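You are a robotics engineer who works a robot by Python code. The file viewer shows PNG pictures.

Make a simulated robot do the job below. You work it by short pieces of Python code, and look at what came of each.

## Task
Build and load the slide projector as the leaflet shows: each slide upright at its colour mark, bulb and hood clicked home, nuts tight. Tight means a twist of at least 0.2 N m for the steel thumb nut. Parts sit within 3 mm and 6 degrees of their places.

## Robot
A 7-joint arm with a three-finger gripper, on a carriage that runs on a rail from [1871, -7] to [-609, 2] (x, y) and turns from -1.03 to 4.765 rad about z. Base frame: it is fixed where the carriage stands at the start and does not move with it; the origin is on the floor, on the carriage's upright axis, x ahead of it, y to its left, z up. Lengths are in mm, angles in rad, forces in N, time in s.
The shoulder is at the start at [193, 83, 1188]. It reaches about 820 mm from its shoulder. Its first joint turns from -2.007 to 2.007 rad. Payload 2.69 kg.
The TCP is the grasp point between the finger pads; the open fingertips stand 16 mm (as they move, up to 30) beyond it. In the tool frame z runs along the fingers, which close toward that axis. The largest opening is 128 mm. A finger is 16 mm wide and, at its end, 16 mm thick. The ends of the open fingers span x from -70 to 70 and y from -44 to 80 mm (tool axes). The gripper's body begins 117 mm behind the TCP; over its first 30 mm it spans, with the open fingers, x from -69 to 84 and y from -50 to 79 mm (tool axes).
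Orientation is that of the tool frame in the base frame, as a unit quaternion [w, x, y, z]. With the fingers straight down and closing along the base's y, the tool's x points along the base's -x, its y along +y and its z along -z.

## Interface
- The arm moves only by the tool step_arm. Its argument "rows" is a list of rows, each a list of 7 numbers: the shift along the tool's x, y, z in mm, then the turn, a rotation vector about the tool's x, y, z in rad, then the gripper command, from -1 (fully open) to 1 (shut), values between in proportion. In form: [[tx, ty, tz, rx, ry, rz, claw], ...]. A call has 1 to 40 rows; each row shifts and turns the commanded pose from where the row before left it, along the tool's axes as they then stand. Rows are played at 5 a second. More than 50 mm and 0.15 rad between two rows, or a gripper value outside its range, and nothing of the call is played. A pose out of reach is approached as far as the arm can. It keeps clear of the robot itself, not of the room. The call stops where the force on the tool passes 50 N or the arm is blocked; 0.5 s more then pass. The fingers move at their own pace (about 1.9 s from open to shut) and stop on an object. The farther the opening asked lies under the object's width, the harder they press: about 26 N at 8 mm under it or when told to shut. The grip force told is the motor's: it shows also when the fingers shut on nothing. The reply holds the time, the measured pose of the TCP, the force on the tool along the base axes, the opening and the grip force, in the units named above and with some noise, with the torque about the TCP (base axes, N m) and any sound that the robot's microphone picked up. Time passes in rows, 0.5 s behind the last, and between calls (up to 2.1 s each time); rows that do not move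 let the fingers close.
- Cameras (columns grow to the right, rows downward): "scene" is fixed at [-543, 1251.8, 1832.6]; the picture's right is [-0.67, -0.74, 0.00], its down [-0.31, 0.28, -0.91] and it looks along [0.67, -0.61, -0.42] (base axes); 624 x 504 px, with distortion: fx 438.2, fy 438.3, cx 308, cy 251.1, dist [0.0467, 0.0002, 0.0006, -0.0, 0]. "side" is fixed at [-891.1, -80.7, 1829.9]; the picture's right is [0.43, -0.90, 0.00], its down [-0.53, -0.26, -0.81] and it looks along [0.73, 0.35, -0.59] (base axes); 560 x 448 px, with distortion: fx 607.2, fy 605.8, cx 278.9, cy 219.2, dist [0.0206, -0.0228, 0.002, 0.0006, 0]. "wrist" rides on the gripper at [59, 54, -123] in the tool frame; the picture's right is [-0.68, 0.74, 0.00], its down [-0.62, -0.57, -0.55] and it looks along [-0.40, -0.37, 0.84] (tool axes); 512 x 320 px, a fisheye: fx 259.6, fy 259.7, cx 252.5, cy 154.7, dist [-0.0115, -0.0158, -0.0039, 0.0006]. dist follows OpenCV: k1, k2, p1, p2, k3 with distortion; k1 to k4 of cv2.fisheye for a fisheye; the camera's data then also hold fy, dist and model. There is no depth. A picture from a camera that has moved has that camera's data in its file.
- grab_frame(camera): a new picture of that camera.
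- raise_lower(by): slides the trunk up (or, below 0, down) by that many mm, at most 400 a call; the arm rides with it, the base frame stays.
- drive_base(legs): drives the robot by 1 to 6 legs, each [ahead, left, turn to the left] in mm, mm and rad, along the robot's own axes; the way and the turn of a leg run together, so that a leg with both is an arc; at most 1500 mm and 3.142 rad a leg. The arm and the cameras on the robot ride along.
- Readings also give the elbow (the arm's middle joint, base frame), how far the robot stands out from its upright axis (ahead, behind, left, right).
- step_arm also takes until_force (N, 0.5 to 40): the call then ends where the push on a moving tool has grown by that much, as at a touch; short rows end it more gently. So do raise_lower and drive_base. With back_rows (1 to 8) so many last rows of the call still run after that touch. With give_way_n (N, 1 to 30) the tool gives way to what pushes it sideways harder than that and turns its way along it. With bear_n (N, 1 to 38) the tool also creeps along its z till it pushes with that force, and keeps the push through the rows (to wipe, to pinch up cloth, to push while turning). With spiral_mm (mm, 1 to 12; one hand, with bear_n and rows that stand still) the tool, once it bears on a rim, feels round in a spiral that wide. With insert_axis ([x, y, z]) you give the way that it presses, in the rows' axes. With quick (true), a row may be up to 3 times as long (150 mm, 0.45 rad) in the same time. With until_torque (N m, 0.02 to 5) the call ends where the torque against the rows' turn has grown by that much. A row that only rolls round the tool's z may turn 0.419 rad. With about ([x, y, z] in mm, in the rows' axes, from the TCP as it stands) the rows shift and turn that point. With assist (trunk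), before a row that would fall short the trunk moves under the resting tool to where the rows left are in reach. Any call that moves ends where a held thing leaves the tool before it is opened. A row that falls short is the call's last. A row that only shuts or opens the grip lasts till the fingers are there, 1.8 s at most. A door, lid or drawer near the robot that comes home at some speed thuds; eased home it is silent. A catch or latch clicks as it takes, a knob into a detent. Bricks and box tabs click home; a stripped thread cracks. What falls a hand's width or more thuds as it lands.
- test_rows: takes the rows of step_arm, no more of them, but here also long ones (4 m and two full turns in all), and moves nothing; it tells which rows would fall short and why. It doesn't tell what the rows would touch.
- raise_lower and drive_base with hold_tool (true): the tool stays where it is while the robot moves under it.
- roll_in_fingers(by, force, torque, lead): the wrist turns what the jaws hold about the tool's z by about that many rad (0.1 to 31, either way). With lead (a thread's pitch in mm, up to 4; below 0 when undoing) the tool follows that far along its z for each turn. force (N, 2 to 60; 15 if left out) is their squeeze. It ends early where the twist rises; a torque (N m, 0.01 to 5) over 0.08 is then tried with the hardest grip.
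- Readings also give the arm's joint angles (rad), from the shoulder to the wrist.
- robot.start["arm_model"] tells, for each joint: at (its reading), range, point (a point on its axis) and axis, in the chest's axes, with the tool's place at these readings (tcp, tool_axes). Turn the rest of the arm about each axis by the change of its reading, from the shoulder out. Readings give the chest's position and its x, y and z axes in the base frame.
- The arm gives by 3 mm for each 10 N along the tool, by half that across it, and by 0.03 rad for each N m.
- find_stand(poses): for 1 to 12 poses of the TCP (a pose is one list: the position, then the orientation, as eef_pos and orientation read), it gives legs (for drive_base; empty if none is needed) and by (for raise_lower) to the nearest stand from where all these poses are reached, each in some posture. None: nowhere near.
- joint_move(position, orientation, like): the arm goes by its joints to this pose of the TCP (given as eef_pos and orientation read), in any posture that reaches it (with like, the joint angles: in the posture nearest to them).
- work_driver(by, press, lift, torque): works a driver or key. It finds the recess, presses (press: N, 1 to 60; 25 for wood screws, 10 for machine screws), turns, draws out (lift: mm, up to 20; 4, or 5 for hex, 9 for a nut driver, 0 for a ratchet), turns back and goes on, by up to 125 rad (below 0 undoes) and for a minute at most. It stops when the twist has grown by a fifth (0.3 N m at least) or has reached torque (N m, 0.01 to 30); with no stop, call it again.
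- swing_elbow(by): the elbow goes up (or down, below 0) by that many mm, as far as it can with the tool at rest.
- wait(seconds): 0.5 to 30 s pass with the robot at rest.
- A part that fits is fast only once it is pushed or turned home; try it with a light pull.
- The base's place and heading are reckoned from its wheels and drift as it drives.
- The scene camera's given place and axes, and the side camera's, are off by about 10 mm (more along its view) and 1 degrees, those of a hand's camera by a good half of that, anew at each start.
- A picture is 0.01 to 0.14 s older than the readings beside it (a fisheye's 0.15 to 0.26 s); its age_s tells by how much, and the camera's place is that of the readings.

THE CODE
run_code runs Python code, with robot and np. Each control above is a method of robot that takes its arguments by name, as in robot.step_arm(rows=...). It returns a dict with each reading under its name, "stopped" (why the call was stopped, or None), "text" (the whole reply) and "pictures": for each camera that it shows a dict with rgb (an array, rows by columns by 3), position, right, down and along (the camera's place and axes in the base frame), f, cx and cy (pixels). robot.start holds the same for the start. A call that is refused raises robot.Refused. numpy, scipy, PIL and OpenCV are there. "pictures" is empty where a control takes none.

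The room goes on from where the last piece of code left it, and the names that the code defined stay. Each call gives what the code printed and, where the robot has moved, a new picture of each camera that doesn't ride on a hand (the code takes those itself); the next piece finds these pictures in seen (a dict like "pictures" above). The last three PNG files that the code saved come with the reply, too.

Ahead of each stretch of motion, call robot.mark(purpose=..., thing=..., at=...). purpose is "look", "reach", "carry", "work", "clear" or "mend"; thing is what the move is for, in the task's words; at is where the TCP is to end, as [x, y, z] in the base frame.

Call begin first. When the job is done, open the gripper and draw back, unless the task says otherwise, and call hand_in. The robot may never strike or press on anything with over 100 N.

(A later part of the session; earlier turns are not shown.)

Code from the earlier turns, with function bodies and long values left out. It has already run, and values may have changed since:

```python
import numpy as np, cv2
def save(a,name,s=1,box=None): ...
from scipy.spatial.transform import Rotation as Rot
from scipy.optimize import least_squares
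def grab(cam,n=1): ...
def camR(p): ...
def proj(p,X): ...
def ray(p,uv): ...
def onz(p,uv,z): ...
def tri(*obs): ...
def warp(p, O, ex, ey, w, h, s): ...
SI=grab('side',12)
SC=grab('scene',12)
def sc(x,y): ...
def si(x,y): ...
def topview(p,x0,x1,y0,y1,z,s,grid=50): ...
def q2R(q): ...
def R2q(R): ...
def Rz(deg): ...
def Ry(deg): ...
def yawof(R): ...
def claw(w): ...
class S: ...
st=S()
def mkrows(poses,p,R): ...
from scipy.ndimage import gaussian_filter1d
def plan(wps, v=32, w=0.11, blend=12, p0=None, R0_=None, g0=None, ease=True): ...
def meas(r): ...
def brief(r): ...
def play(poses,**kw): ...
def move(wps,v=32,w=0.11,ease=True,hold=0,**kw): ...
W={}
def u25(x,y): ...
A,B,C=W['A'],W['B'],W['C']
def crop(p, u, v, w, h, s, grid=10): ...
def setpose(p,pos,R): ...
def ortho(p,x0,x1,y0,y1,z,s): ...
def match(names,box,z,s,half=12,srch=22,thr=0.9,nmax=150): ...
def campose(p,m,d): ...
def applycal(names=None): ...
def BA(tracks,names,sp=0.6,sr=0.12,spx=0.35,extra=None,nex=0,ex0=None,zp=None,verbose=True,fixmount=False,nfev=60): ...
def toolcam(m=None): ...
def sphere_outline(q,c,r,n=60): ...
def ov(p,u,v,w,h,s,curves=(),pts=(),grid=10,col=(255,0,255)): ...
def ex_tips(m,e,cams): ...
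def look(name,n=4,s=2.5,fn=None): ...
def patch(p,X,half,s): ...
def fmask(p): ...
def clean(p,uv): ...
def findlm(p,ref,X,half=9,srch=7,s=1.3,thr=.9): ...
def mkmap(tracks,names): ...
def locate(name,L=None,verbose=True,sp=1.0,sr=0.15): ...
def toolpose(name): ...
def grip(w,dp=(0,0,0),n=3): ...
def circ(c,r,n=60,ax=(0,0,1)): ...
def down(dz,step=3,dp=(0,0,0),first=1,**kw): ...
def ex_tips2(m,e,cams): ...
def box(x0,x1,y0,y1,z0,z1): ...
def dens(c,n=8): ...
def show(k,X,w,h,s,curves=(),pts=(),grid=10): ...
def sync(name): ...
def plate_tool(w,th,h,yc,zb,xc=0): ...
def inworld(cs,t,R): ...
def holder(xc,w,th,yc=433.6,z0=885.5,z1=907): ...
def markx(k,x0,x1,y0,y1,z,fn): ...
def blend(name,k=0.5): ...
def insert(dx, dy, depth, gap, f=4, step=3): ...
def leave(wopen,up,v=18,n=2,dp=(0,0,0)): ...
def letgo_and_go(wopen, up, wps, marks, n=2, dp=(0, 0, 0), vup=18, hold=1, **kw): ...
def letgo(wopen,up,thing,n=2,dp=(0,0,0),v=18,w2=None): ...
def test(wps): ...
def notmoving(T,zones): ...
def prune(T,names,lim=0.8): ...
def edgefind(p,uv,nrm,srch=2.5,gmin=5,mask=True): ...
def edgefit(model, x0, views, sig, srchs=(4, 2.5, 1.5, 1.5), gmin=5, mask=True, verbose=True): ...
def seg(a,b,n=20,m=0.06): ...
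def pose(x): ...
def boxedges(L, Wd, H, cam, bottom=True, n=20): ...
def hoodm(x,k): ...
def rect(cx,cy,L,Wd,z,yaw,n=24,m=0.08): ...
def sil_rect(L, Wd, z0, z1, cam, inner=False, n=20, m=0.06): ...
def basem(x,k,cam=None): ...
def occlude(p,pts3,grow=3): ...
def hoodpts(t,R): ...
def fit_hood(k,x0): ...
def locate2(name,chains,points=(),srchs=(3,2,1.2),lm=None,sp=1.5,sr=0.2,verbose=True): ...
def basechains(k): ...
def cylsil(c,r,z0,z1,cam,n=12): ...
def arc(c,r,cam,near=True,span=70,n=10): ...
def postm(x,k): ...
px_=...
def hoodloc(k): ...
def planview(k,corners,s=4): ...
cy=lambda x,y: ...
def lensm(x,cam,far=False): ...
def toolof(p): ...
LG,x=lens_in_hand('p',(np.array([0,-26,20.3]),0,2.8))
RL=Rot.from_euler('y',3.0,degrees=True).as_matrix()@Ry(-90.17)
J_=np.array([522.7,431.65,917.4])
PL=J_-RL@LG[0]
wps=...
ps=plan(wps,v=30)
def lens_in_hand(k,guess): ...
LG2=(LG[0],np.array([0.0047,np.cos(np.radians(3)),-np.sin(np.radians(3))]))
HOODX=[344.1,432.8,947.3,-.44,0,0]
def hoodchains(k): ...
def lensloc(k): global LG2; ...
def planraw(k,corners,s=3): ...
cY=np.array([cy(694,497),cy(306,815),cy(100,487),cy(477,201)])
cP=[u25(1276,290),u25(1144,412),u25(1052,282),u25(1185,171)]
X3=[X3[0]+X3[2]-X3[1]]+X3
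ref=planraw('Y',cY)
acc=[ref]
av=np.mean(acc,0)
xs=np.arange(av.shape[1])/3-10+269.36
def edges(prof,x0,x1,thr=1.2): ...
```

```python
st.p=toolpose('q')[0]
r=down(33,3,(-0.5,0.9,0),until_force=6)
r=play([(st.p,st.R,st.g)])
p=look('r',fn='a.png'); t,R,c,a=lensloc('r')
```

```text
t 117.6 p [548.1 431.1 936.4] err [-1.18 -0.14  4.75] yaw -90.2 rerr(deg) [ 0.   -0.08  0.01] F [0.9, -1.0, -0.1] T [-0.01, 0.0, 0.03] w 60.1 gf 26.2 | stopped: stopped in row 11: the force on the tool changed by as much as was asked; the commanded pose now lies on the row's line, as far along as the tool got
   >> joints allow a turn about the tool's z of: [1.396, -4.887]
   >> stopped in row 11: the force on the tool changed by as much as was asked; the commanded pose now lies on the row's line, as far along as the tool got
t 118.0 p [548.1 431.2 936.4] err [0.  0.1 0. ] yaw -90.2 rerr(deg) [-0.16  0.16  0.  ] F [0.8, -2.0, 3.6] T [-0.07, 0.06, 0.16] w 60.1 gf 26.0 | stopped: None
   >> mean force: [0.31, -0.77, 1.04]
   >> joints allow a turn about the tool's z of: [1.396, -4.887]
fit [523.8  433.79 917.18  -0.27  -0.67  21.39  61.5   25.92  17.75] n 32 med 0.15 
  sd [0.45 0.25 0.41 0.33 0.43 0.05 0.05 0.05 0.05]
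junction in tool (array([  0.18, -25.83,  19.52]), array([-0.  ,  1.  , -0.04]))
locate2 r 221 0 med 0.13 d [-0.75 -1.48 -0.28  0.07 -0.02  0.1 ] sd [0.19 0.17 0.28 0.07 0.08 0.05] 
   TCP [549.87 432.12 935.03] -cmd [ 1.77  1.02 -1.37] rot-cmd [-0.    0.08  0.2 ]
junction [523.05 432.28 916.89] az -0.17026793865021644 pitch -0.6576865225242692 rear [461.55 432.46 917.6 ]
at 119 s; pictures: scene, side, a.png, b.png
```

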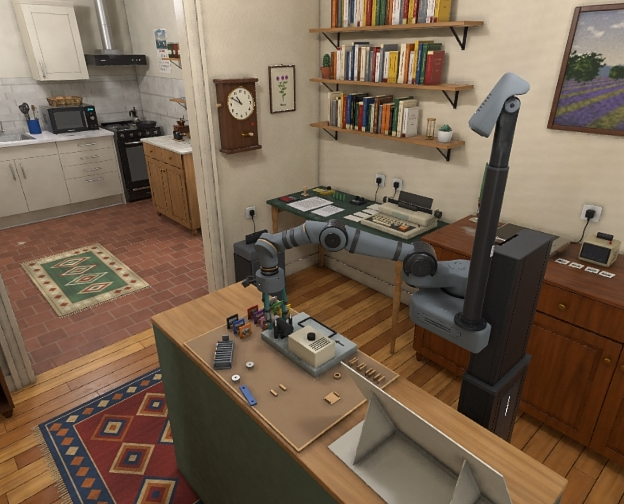

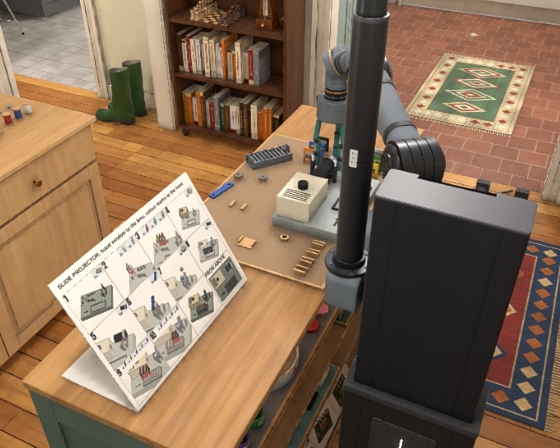

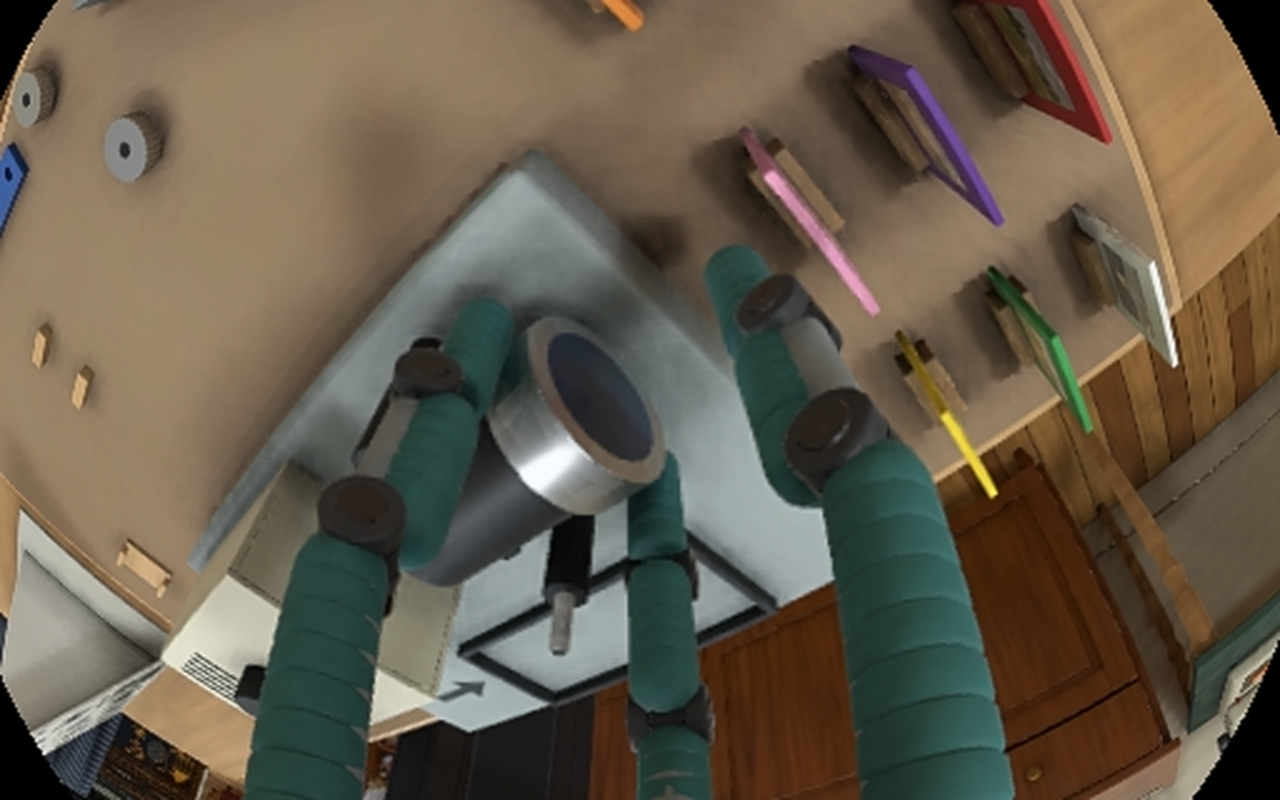

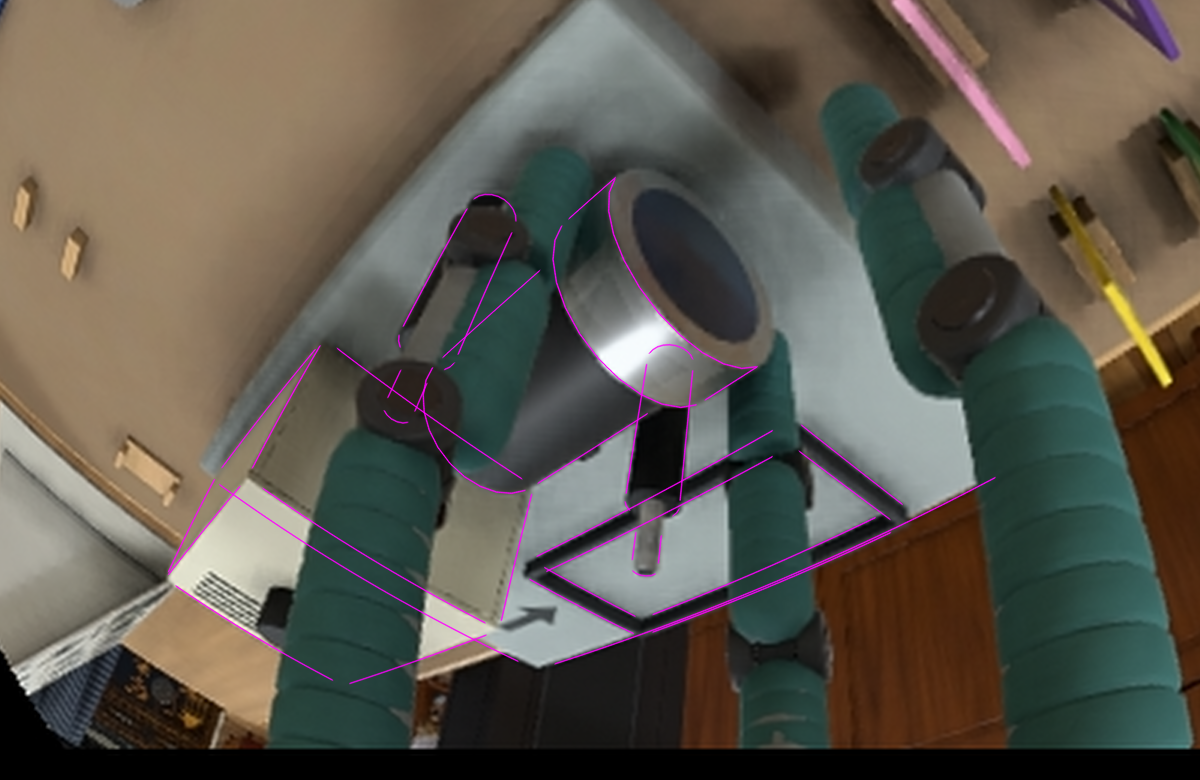

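```python
for k in 'fg':
    pass
def strapm(x,k):
    t,R=pose(x); t0,R0_=pose(sx0); cam=R0_.T@(W[k]['position']-t0)
    E=sil_rect(x[6],x[7],-x[8],0,cam,n=16)
    E+=[circ([s*x[9],0,0],x[10],13)[:-1] for s in(-1,1)]
    return inworld(E,t,R)
e_=W['e']
print(tri((e_,u25(214,290)),(W['R'],u25(928,549)),(W['q'],u25(44,152))),tri((e_,u25(343,316)),(W['R'],u25(1032,494)),(W['d'],u25(557,456))))
print('nuts',tri((e_,u25(74,158)),(W['d'],u25(265,376)),(W['q'],u25(166,127)),(A,u25(1052,55))),tri((e_,u25(131,292)),(W['q'],u25(66,81)),(A,u25(1132,36))))
save(np.vstack([np.hstack([topview(W[k],285,405,650,725,861,5.5,10) for k in ks]) for ks in('ef','Rd','qC')]),'a.png')
save(np.hstack([crop(W['f'],105,135,90,50,8),crop(W['C'],333,228,90,50,8)]),'b.png')
```

```text
(array([386.76, 684.08, 862.82]), [array([0.1, 0. ]), array([-0.1,  0. ]), array([-0. ,  0.1])]) (array([318.15, 695.2 , 865.76]), [array([ 0.4, -1.1]), array([-0.5,  1.5]), array([ 1.1, -0.3])])
nuts (array([457.92, 608.3 , 870.09]), [array([0.1, 0.3]), array([-0.2, -0.2]), array([-0.1, -0. ]), array([-0. , -0.1])]) (array([436.43, 679.59, 870.22]), [array([-0.2,  0.1]), array([ 0. , -0.2]), array([-0.1, -0.2])])
at 119 s; pictures: a.png, b.png
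```

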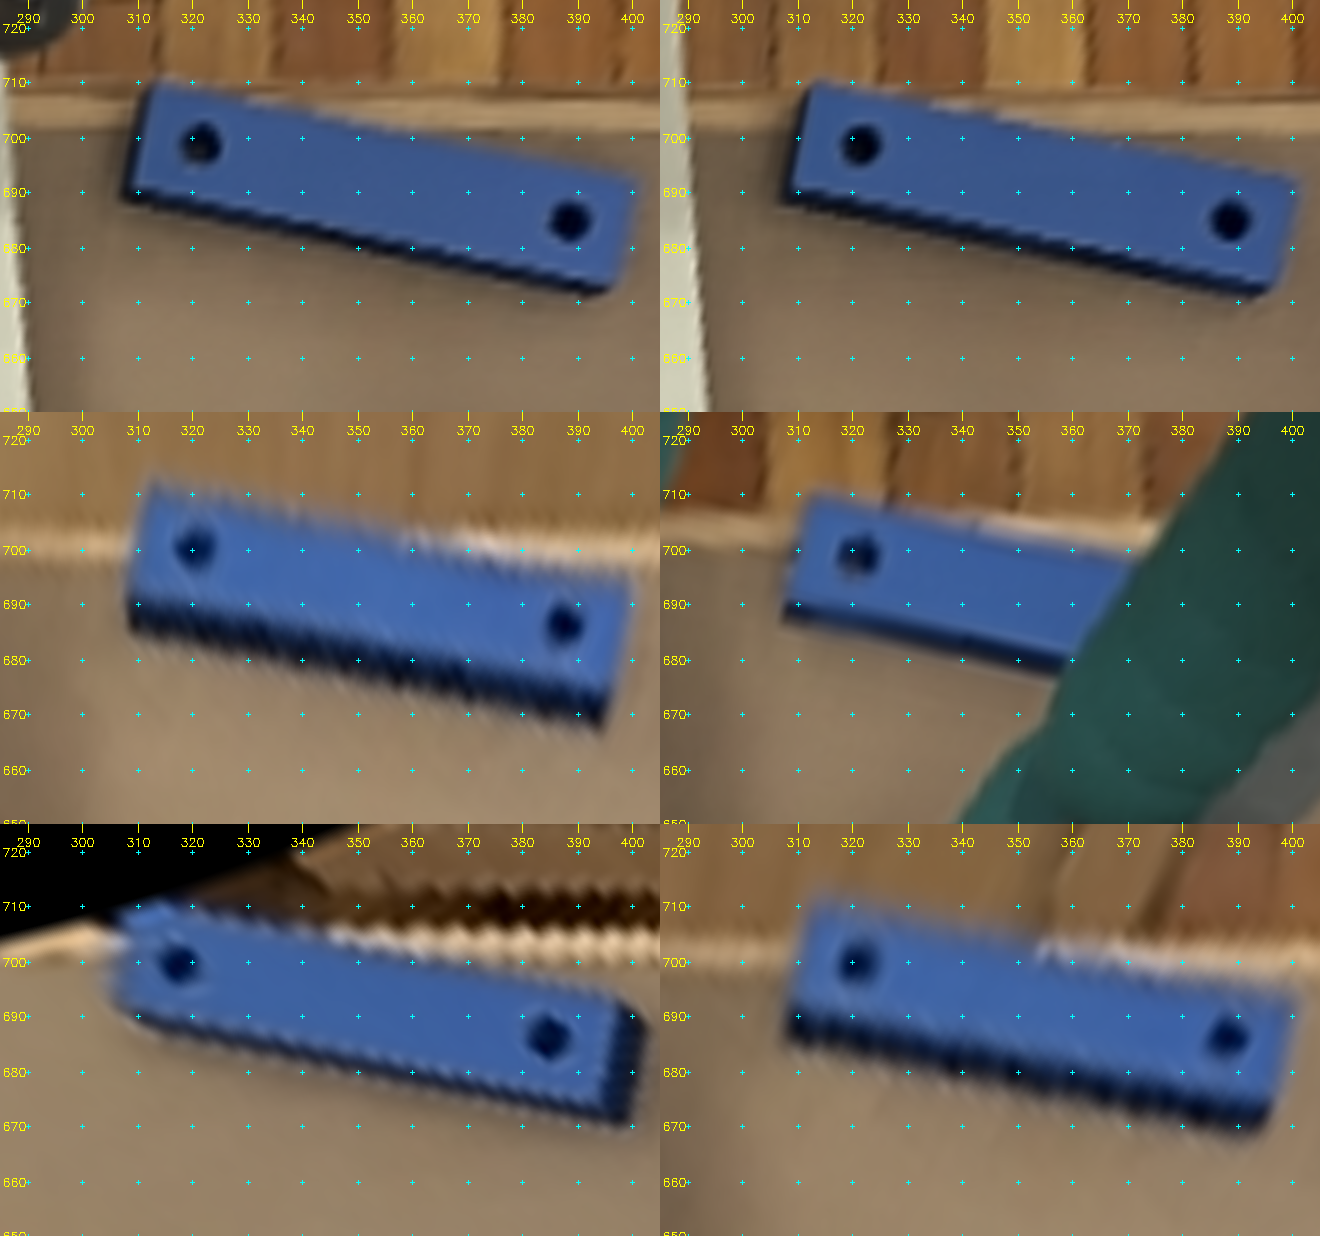

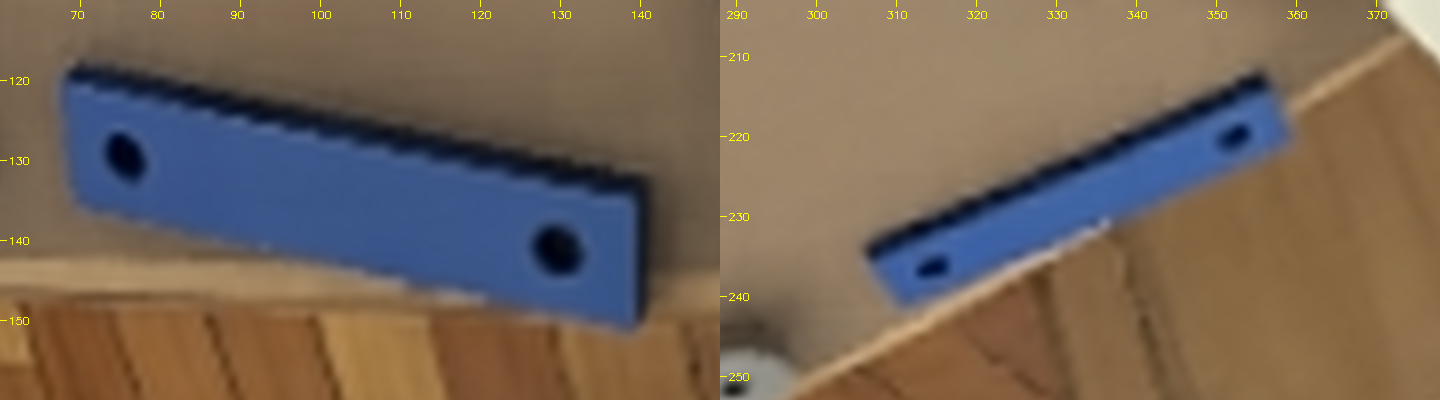

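```python
sx0=[353.5,691,863,-11.5,0,0,90,20,5.5,34,3.6]
sx=edgefit(strapm,sx0,['e','f','R','d','q','C','K','c','V','a','B'],[3,3,2,2,3,3,2,1,1.5,.3,.5],srchs=(2.5,1.5,1.2))
def Pz(p,yaw): return [float(v) for v in list(p)+R2q(Ry(yaw))]
poses=[Pz([353,691,887],-11.5),Pz([353,691,930],-11.5),Pz([436,680,890],0),Pz([458,608,930],0),Pz([494,432,1010],78),Pz([494,398,975],0),Pz([570,630,920],0),Pz([433,322,950],0),Pz([385,322,1000],90),Pz([693,518,925],90),Pz([693,329,925],90),Pz([693,518,985],90)]
print(robot.find_stand(poses=poses)['text'])
print(robot.find_stand(poses=poses[:2])['text'])
print(st.last['text'])
save(np.vstack([np.hstack([topview(W[k],480,660,560,720,z,2.6,10) for k in 'ABd']) for z in (857,882)]),'a.png')
save(np.vstack([np.hstack([crop(W['A'],433,85,70,85,7),crop(W['B'],335,215,100,85,7)]),np.hstack([crop(W['d'],70,180,90,85,7),crop(W['C'],222,270,80,85,7)])]),'b.png')
save(np.hstack([crop(SI,269,156,56,50,12),crop(SC,224,352,56,50,12)]),'c.png')
```

```text
fit [353.85 690.92 862.66 -11.7   -0.43   0.03  89.76  19.75   5.61  34.     3.22] n 627 med 0.08 
  sd [0.1  0.16 0.17 0.26 0.98 0.32 0.18 0.34 0.25 0.12 0.09]
legs: [[453.5, -1.6, 0.0], [0.0, 0.0, 1.047]]
by: -100.0
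legs: [[228.5, -0.8, 0.0], [0.0, 0.0, 0.524]]
by: 0.0
time: 118.0
eef_pos: [548.1, 431.2, 936.4]
orientation: [-0.018, 0.708, 0.706, -0.02]
force: [0.8, -2.0, 3.6]
mean force: [0.31, -0.77, 1.04]
ft_torque: [-0.07, 0.06, 0.16]
grip_width: 60.1
grip_force: 26.0
joint angles: [-0.878, 0.22, 1.197, 0.757, -0.387, 1.456, 1.799]
elbow: [380.7, 292.2, 1270.1]
joints allow a turn about the tool's z of: [1.396, -4.887]
trunk travel left (down, up): [-816.0, 174.0]
robot x, y, heading: [0.1, 0.6, 0.003]
stands out: [2082.0, 819.0, 515.0, 218.0]
chest position: [-0.7, -0.8, 1198.8]
chest axes: [[1.0, 0.0, 0.0001], [0.0, 1.0, 0.0003], [-0.0001, -0.0003, 1.0]]
at 121 s; pictures: scene, side, a.png, b.png, c.png
```

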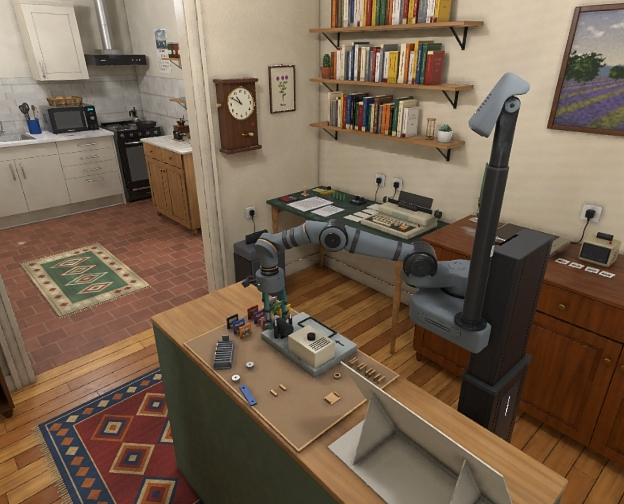

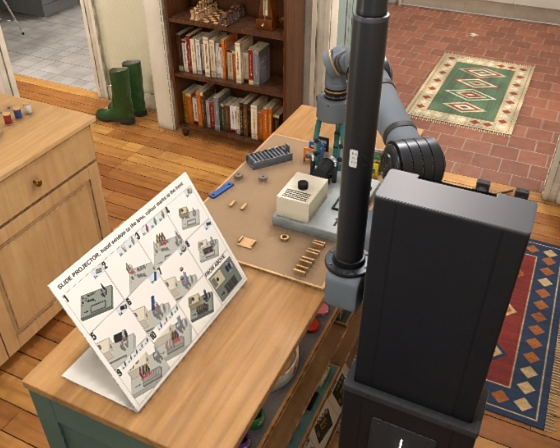

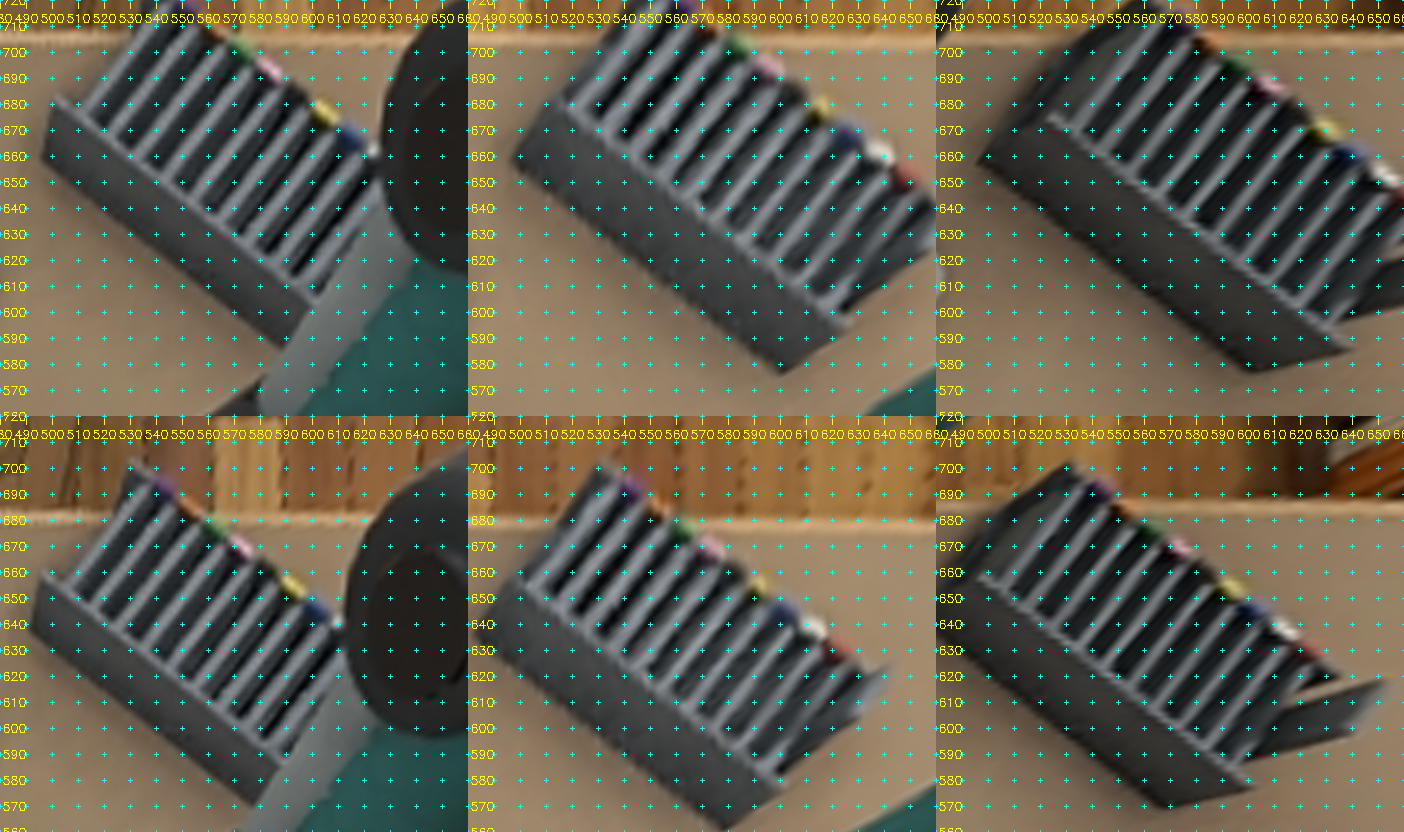

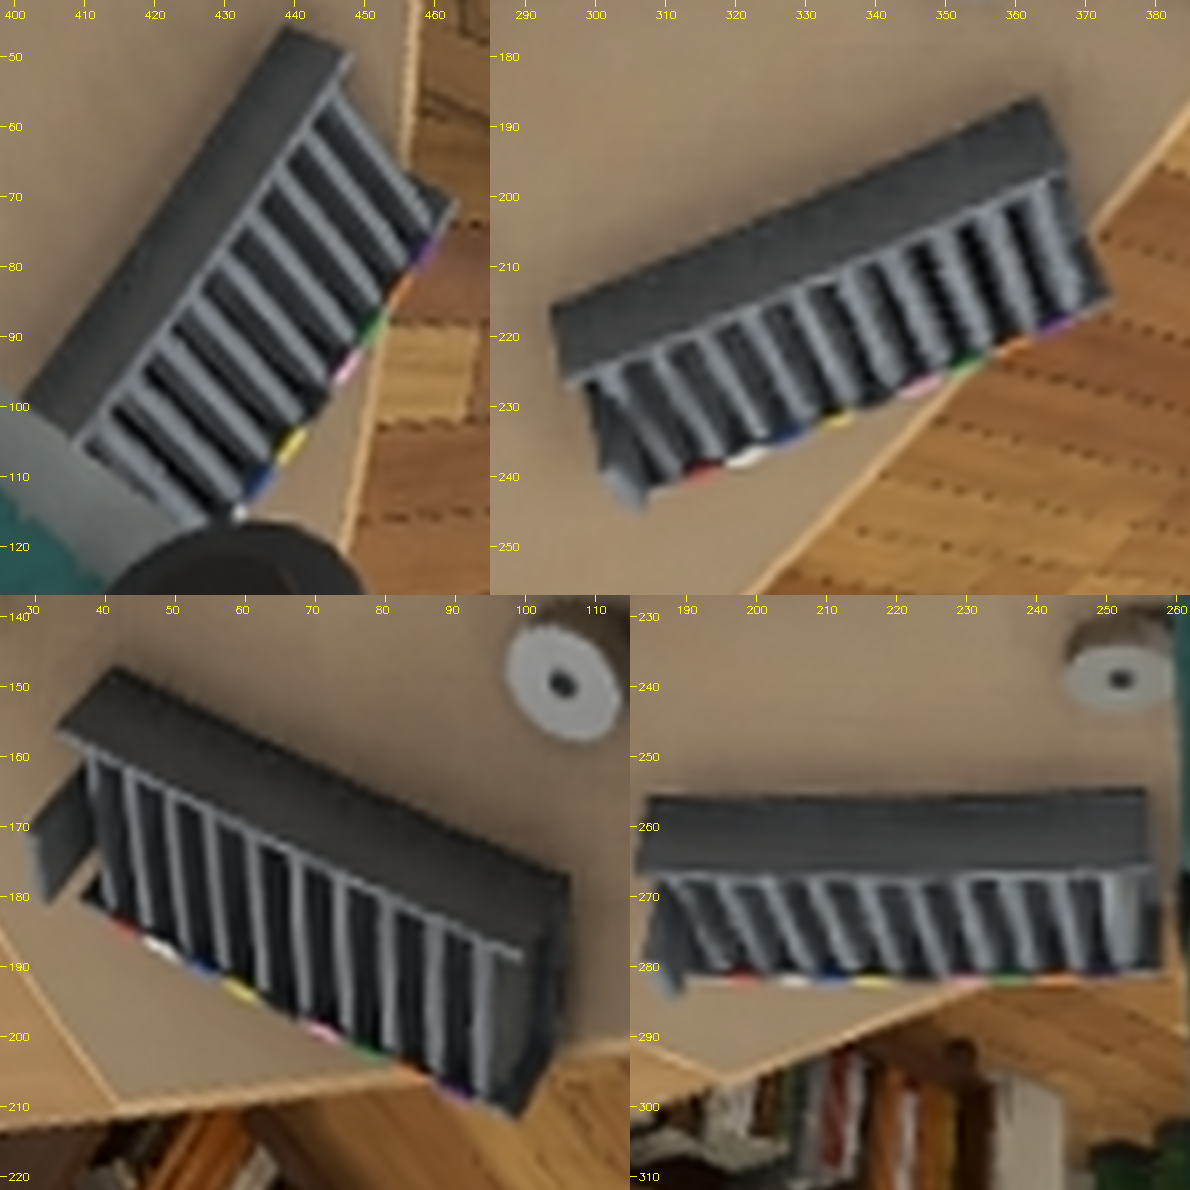

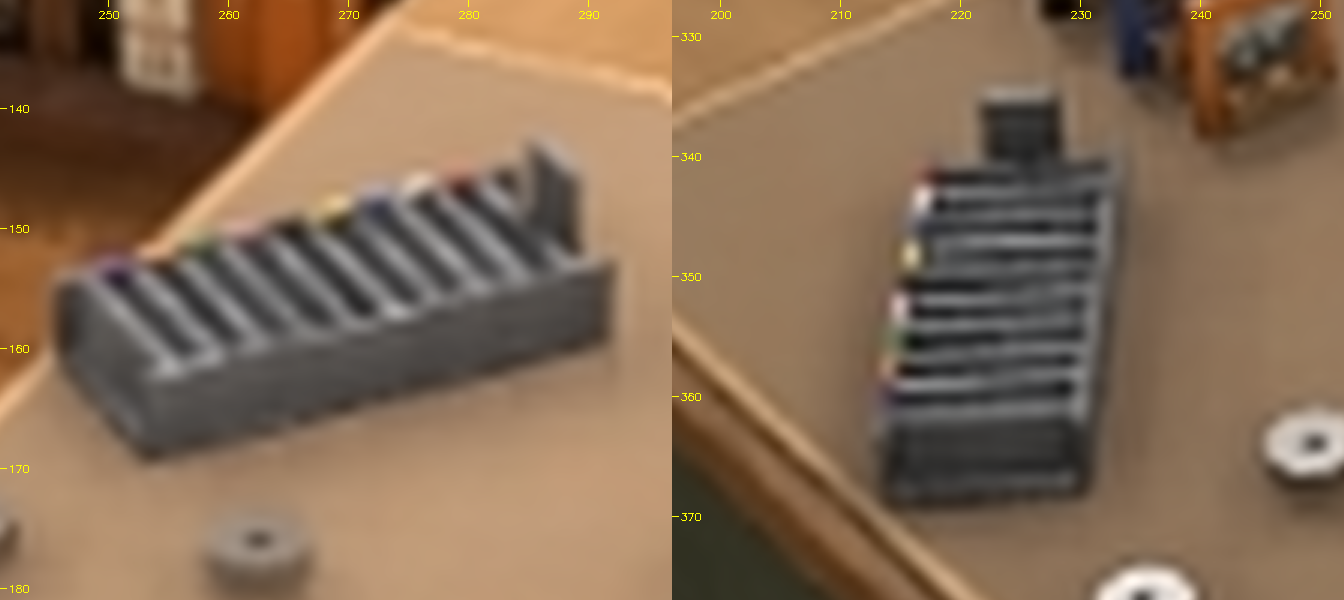

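```python
st.p=toolpose('r')[0]+[0,-0.3,-0.3]; st.R=RL
robot.mark(purpose='clear',thing='lens barrel',at=[545,436,1010])
P0=st.p.copy()
r=play([(P0,st.R,claw(69))]*3+plan([(P0+[0,0,40],None,claw(69),16),([545,436,1010],Ry(-84),claw(69),22)],g0=claw(69)))
r=play([(st.p,st.R,st.g)])
p=look('s',fn='a.png')
t,R=toolpose('s'); xl=[523,432,917.2,-.44,0,21.39,61.5,25.91,17.75]; occlude(p,np.concatenate(lensm(xl,p['position'])))
t,R=locate2('s',basechains('s')+postm(px_,'s')+hoodchains('s')); p.pop('fm')
xl=edgefit(lambda x,k_:lensm(x,W[k_]['position']),xl,['s'],[2,2,.5,1,.5,.05,.05,.05,.05],srchs=(3,2,1.2))
save(show('s',[500,430,915],200,160,6,lensm(xl,p['position'])+postm(px_,'s'),grid=0),'b.png')
```

```text
t 123.5 p [ 543.1  435.  1011.7] err [-1.9 -1.   1.7] yaw -84.1 rerr(deg) [ 0.01 -0.16 -0.09] F [0.2, 0.3, -1.2] T [0.0, -0.01, 0.0] w 69.0 gf 0.1 | stopped: None
   >> joints allow a turn about the tool's z of: [1.571, -4.712]
t 123.8 p [ 543.3  434.8 1011.8] err [-1.7 -1.2  1.8] yaw -84.1 rerr(deg) [ 0.01 -0.16 -0.09] F [0.6, -0.1, -0.1] T [0.0, -0.02, 0.01] w 69.0 gf 0.1 | stopped: None
   >> mean force: [0.23, 0.41, -0.37]
   >> joints allow a turn about the tool's z of: [1.571, -4.712]
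locate2 s 261 0 med 0.14 d [-0.4  -1.22  0.48  0.03  0.06  0.09] sd [0.19 0.22 0.4  0.08 0.09 0.05] 
   TCP [ 544.94  435.45 1009.43] -cmd [-0.06 -0.55 -0.57] rot-cmd [-0.03 -0.12  0.05]
fit [523.68 432.52 917.13   0.01  -0.    21.38  61.5   25.91  17.75] n 44 med 0.22 
  sd [0.3  0.22 0.46 0.31 0.41 0.05 0.05 0.05 0.05]
at 124 s; pictures: scene, side, a.png, b.png
```

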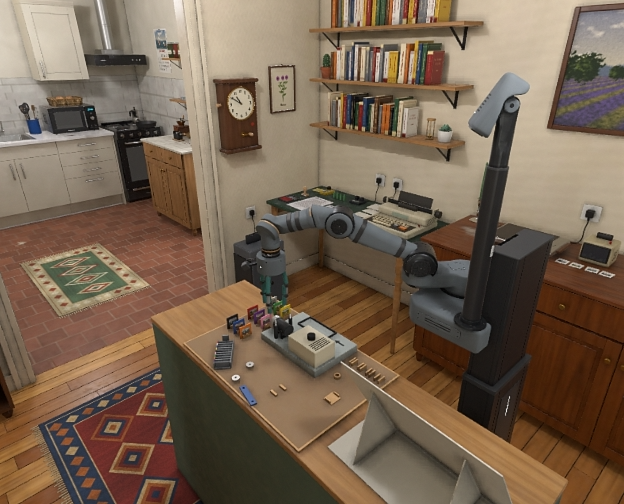

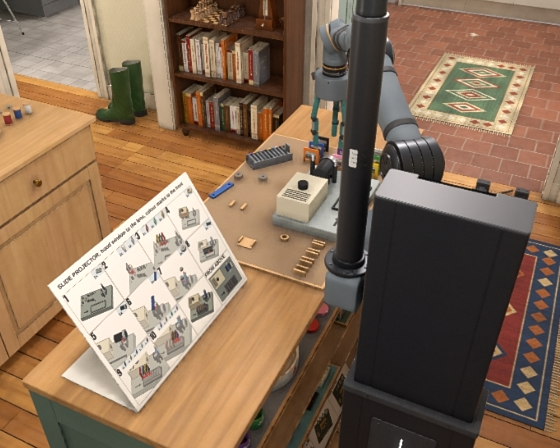

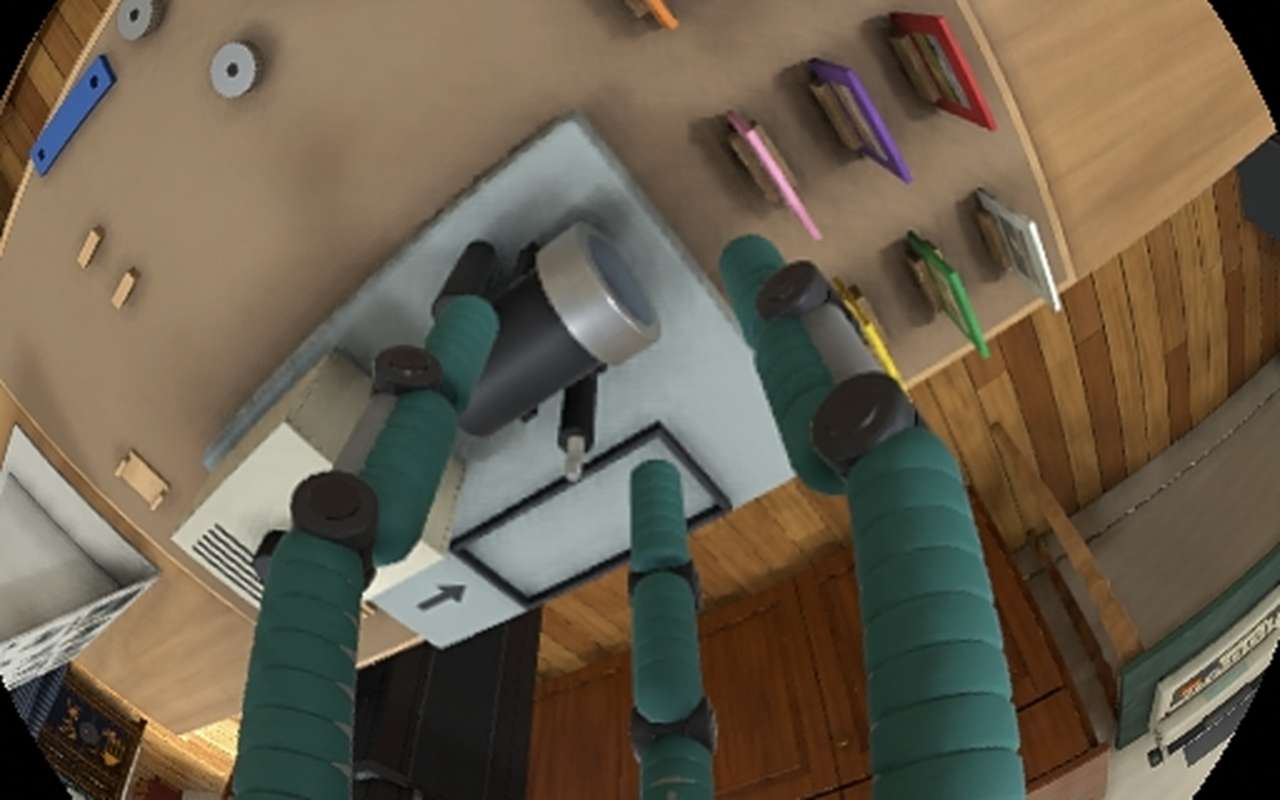

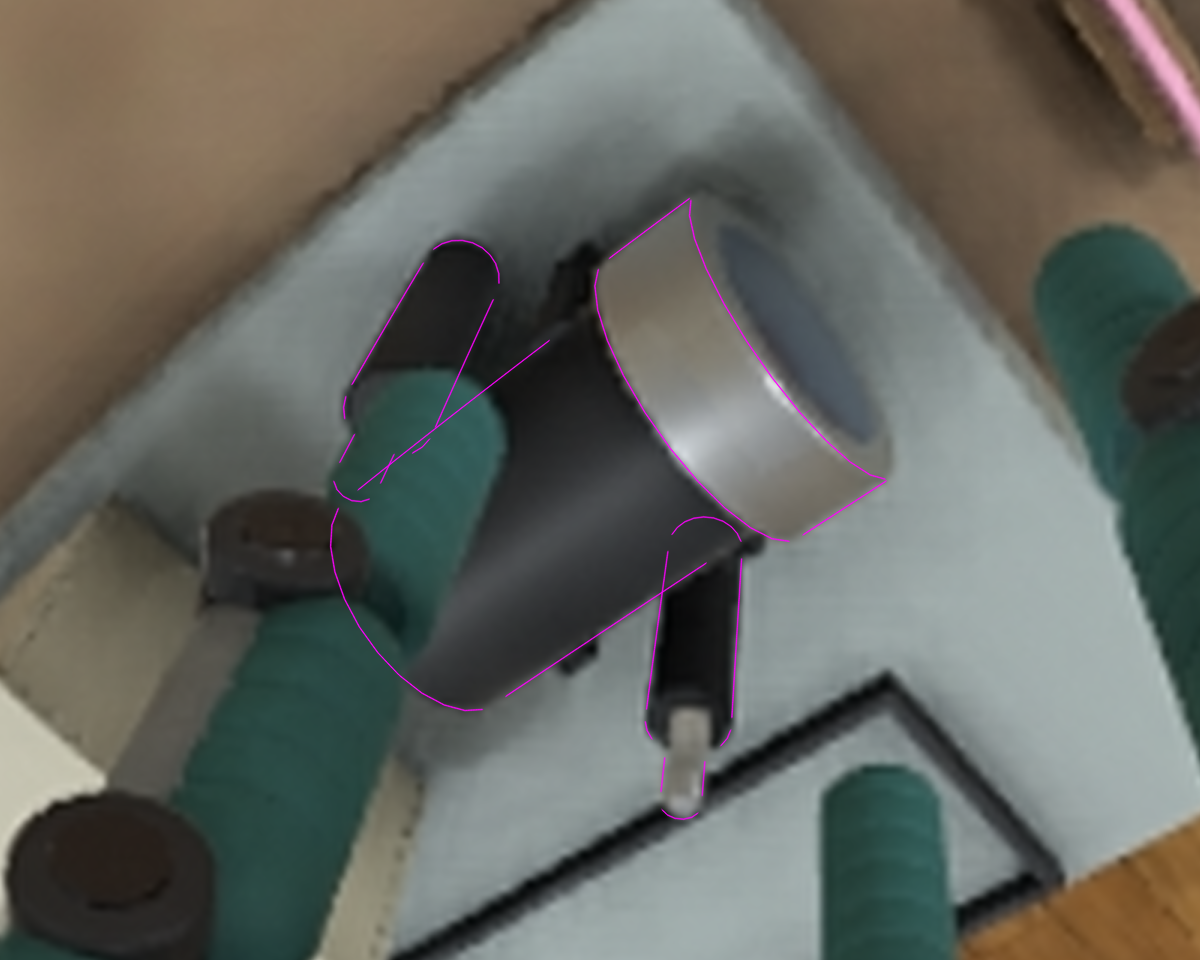

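```python
robot.mark(purpose='reach',thing='strap',at=[352.7,685.2,887.5])
r=robot.drive_base(legs=[[453.5,-1.6,0.0],[0,0,1.047]],hold_tool=True); st.last=r
print(r['text'])
p=look('t',fn='a.png')
```

```text
time: 133.6
eef_pos: [552.0, 434.7, 1009.9]
orientation: [0.001, 0.67, 0.743, 0.001]
force: [0.1, -0.6, 0.3]
ft_torque: [0.02, -0.04, 0.0]
grip_width: 69.0
grip_force: 0.0
joint angles: [-1.817, 0.48, 0.33, 2.183, -0.195, 0.73, 2.62]
elbow: [514.8, 269.7, 1459.4]
trunk travel left (down, up): [-815.0, 175.0]
robot x, y, heading: [463.1, 3.2, -0.002]
stands out: [1620.0, 1281.0, 526.0, 219.0]
chest position: [461.4, -0.9, 1197.9]
chest axes: [[1.0, 0.0007, 0.0002], [-0.0007, 1.0, 0.0], [-0.0002, 0.0, 1.0]]
cut short: leg 2
at 134 s; pictures: scene, side, a.png
```

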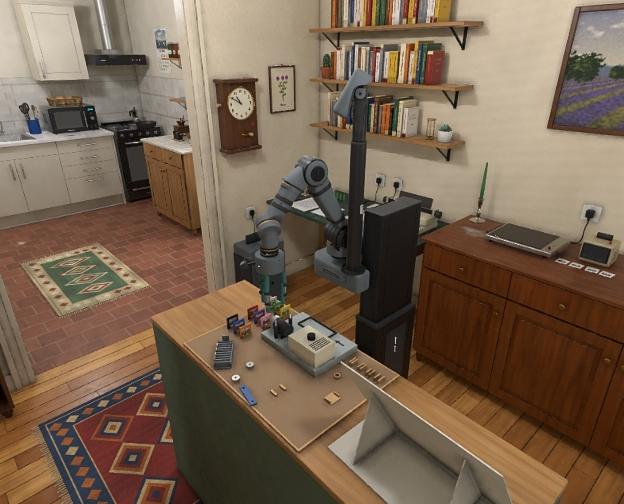

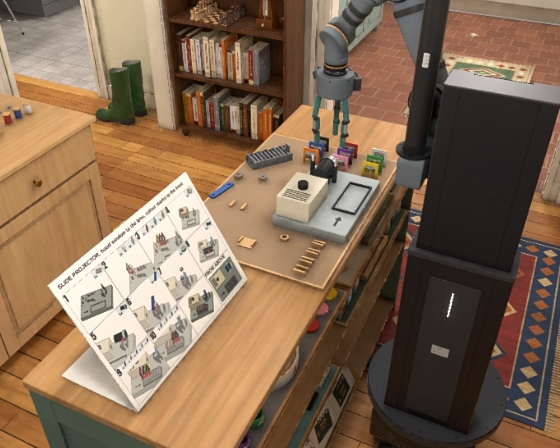

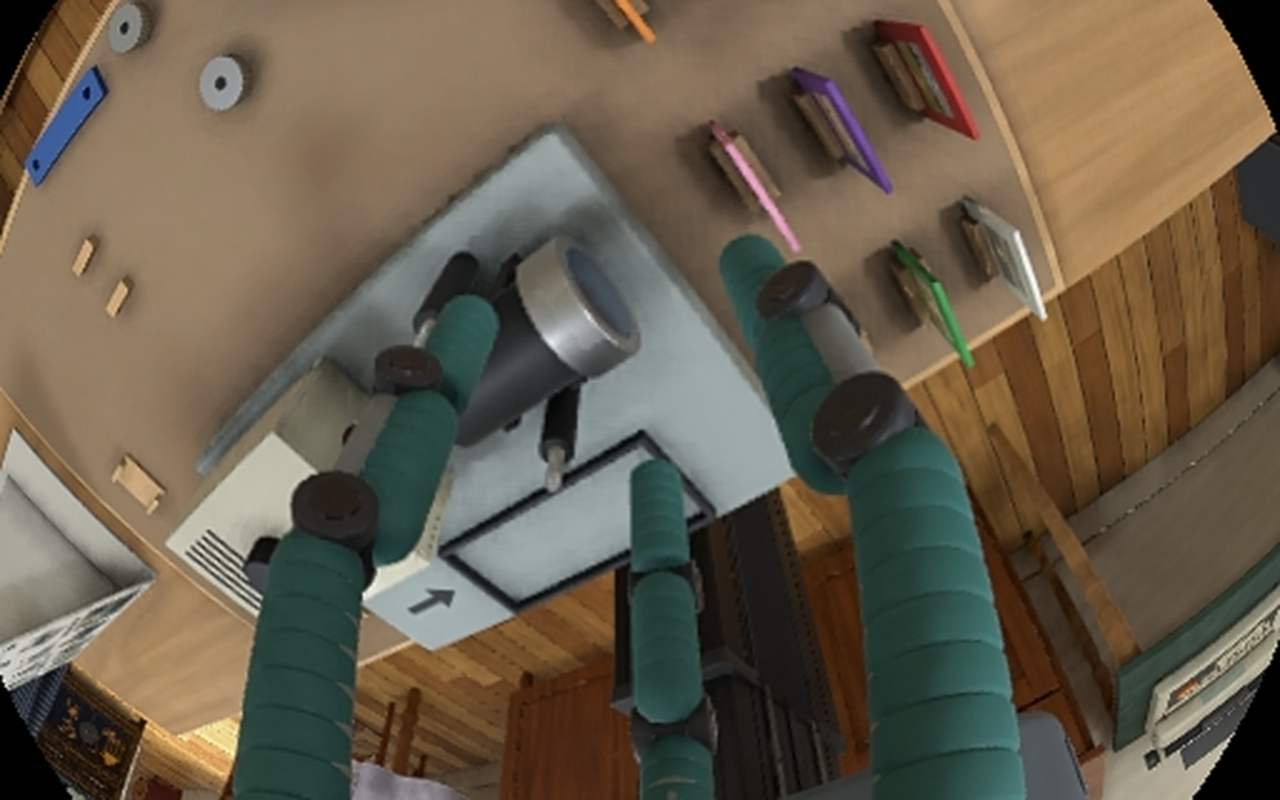

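```python
print(r['stopped'])
t,R=toolpose('t'); occlude(p,np.concatenate(lensm(xl,p['position'])))
t,R=locate2('t',basechains('t')+postm(px_,'t')+hoodchains('t'),srchs=(5,3,2,1.5,1.2),sp=4,sr=.3)
st.p=t.copy(); st.R=Ry(-84)
print(robot.find_stand(poses=poses)['text'])
test([([440,580,990],Ry(-20))]); test([([440,580,990],Ry(-20)),([353,685,930],Ry(-11.7))])
```

```text
None
locate2 t 245 0 med 0.14 d [ 0.32 -2.01  0.51  0.02  0.11 -0.03] sd [0.23 0.24 0.44 0.09 0.1  0.05] 
   TCP [ 553.94  434.74 1009.2 ] -cmd [ 8.94 -1.26 -0.8 ] rot-cmd [-0.01 -0.08  0.05]
legs: None
by: None
every row is in reach
would fall short: row 2 (row 2: the arm is stretched; short by 29.0 mm and 0.035 rad; no clear posture reaches the last pose from here; it does with the tool turned by [0.227, 0.14, 0.0] rad about the base axes; with assist the robot looks for a place from which the rows are in reach)
at 134 s; pictures: scene, side
```

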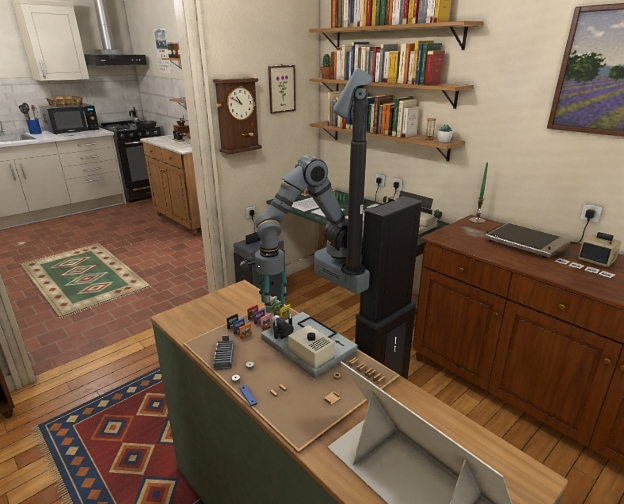

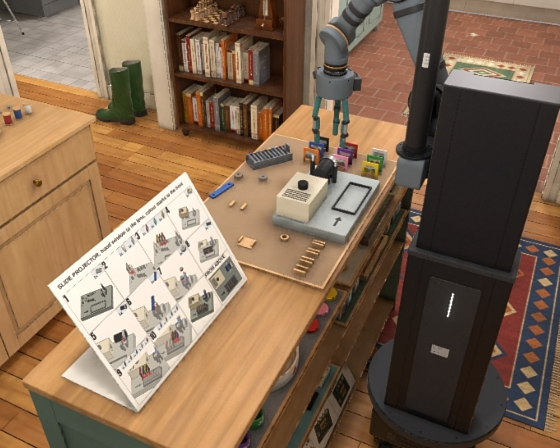

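```python
far=[Pz([353,685,887],-11.7),Pz([353,685,930],-11.7),Pz([436,680,890],60),Pz([458,608,930],60),Pz([565,640,900],60)]
mid=[Pz([500,432,1000],89.6),Pz([494,398,975],60),Pz([494,466,975],60)]
near=[Pz([433,322,930],60),Pz([385,322,990],90),Pz([385,322,950],90),Pz([485,322,990],90)]
sl=[Pz([693,518,925],90),Pz([693,329,925],90),Pz([693,518,985],90),Pz([610,329,925],90)]
for n_,ps_ in (('far',far),('far+mid',far+mid),('near',near),('sl',sl),('near+sl',near+sl),('far+mid+near',far+mid+near),('far+sl',far+sl)):
    print(n_,robot.find_stand(poses=ps_)['text'].replace('\n',' '))
```

```text
far legs: None by: None
far+mid legs: None by: None
near legs: [] by: 0.0
sl legs: [] by: 0.0
near+sl legs: [] by: 0.0
far+mid+near legs: None by: None
far+sl legs: None by: None
at 134 s; pictures: scene, side
```

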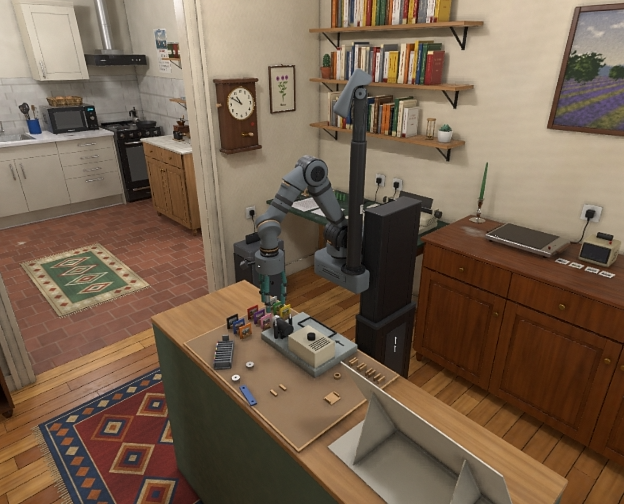

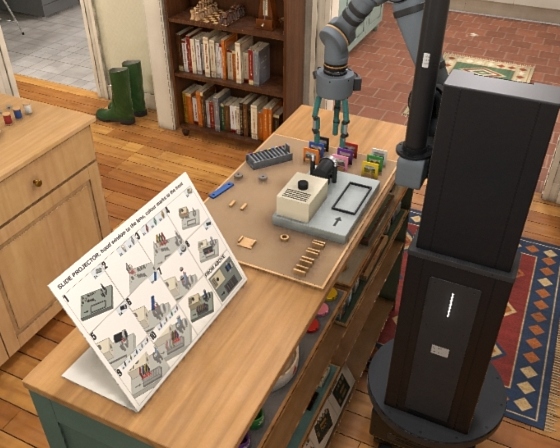

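```python
for ps_ in far+[Pz([353,660,890],-11.7),Pz([353,685,887],48.3),Pz([100,500,950],60),Pz([1300,500,950],0)]:
    print(np.round(ps_[:3]),robot.find_stand(poses=[ps_])['text'].replace('\n',' '))
AM=robot.start['arm_model']
def fk(q):
    T=np.eye(4)
    for i in range(7):
        R=Rot.from_rotvec(np.array(AM['axis'][i])*(q[i]-AM['at'][i])).as_matrix(); M=np.eye(4); M[:3,:3]=R; M[:3,3]=np.array(AM['point'][i])-R@AM['point'][i]; T=T@M
    return T[:3,:3]@AM['tcp']+T[:3,3],T[:3,:3]@np.array(AM['tool_axes']).T
lo_,hi_=np.array(AM['range']).T
for dz in (-260,-310,-360,-400,-210):
    o=least_squares(lambda q:np.concatenate([(fk(q)[0]-[1200,0,dz])*[.01,1,1],300*(fk(q)[1][:,2]-[0,0,-1])]),[0,0,1.2,.6,0,1.2,0],bounds=(lo_,hi_)); print(dz,fk(o.x)[0],o.x)
```

```text
[353. 685. 887.] legs: None by: None
[353. 685. 930.] legs: None by: None
[436. 680. 890.] legs: None by: None
[458. 608. 930.] legs: [] by: 0.0
[565. 640. 900.] legs: [[69.7, -0.2, 0.0]] by: 0.0
[353. 660. 890.] legs: [[-70.7, 0.4, 0.0]] by: 0.0
[353. 685. 887.] legs: None by: None
[100. 500. 950.] legs: [[-145.7, 0.7, 0.0]] by: 0.0
[1300.  500.  950.] legs: [[604.3, -2.6, 0.0]] by: 0.0
-260 [ 741.82   -0.   -260.  ] [ 0.   -0.    1.41  0.27 -0.54  1.76  1.25]
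-310 [ 741.36    0.   -310.  ] [ 0.   -0.    1.51  0.27 -0.49  1.63  2.33]
-360 [ 736.09    0.   -359.99] [ 0.   -0.    1.6   0.27 -0.44  1.51  2.61]
-400 [ 728.32   -0.   -399.99] [ 0.   -0.    1.68  0.27 -0.4   1.41  2.25]
-210 [ 737.53    0.   -210.01] [ 0.   -0.    1.32  0.27 -0.6   1.89  2.03]
at 134 s; pictures: scene, side
```

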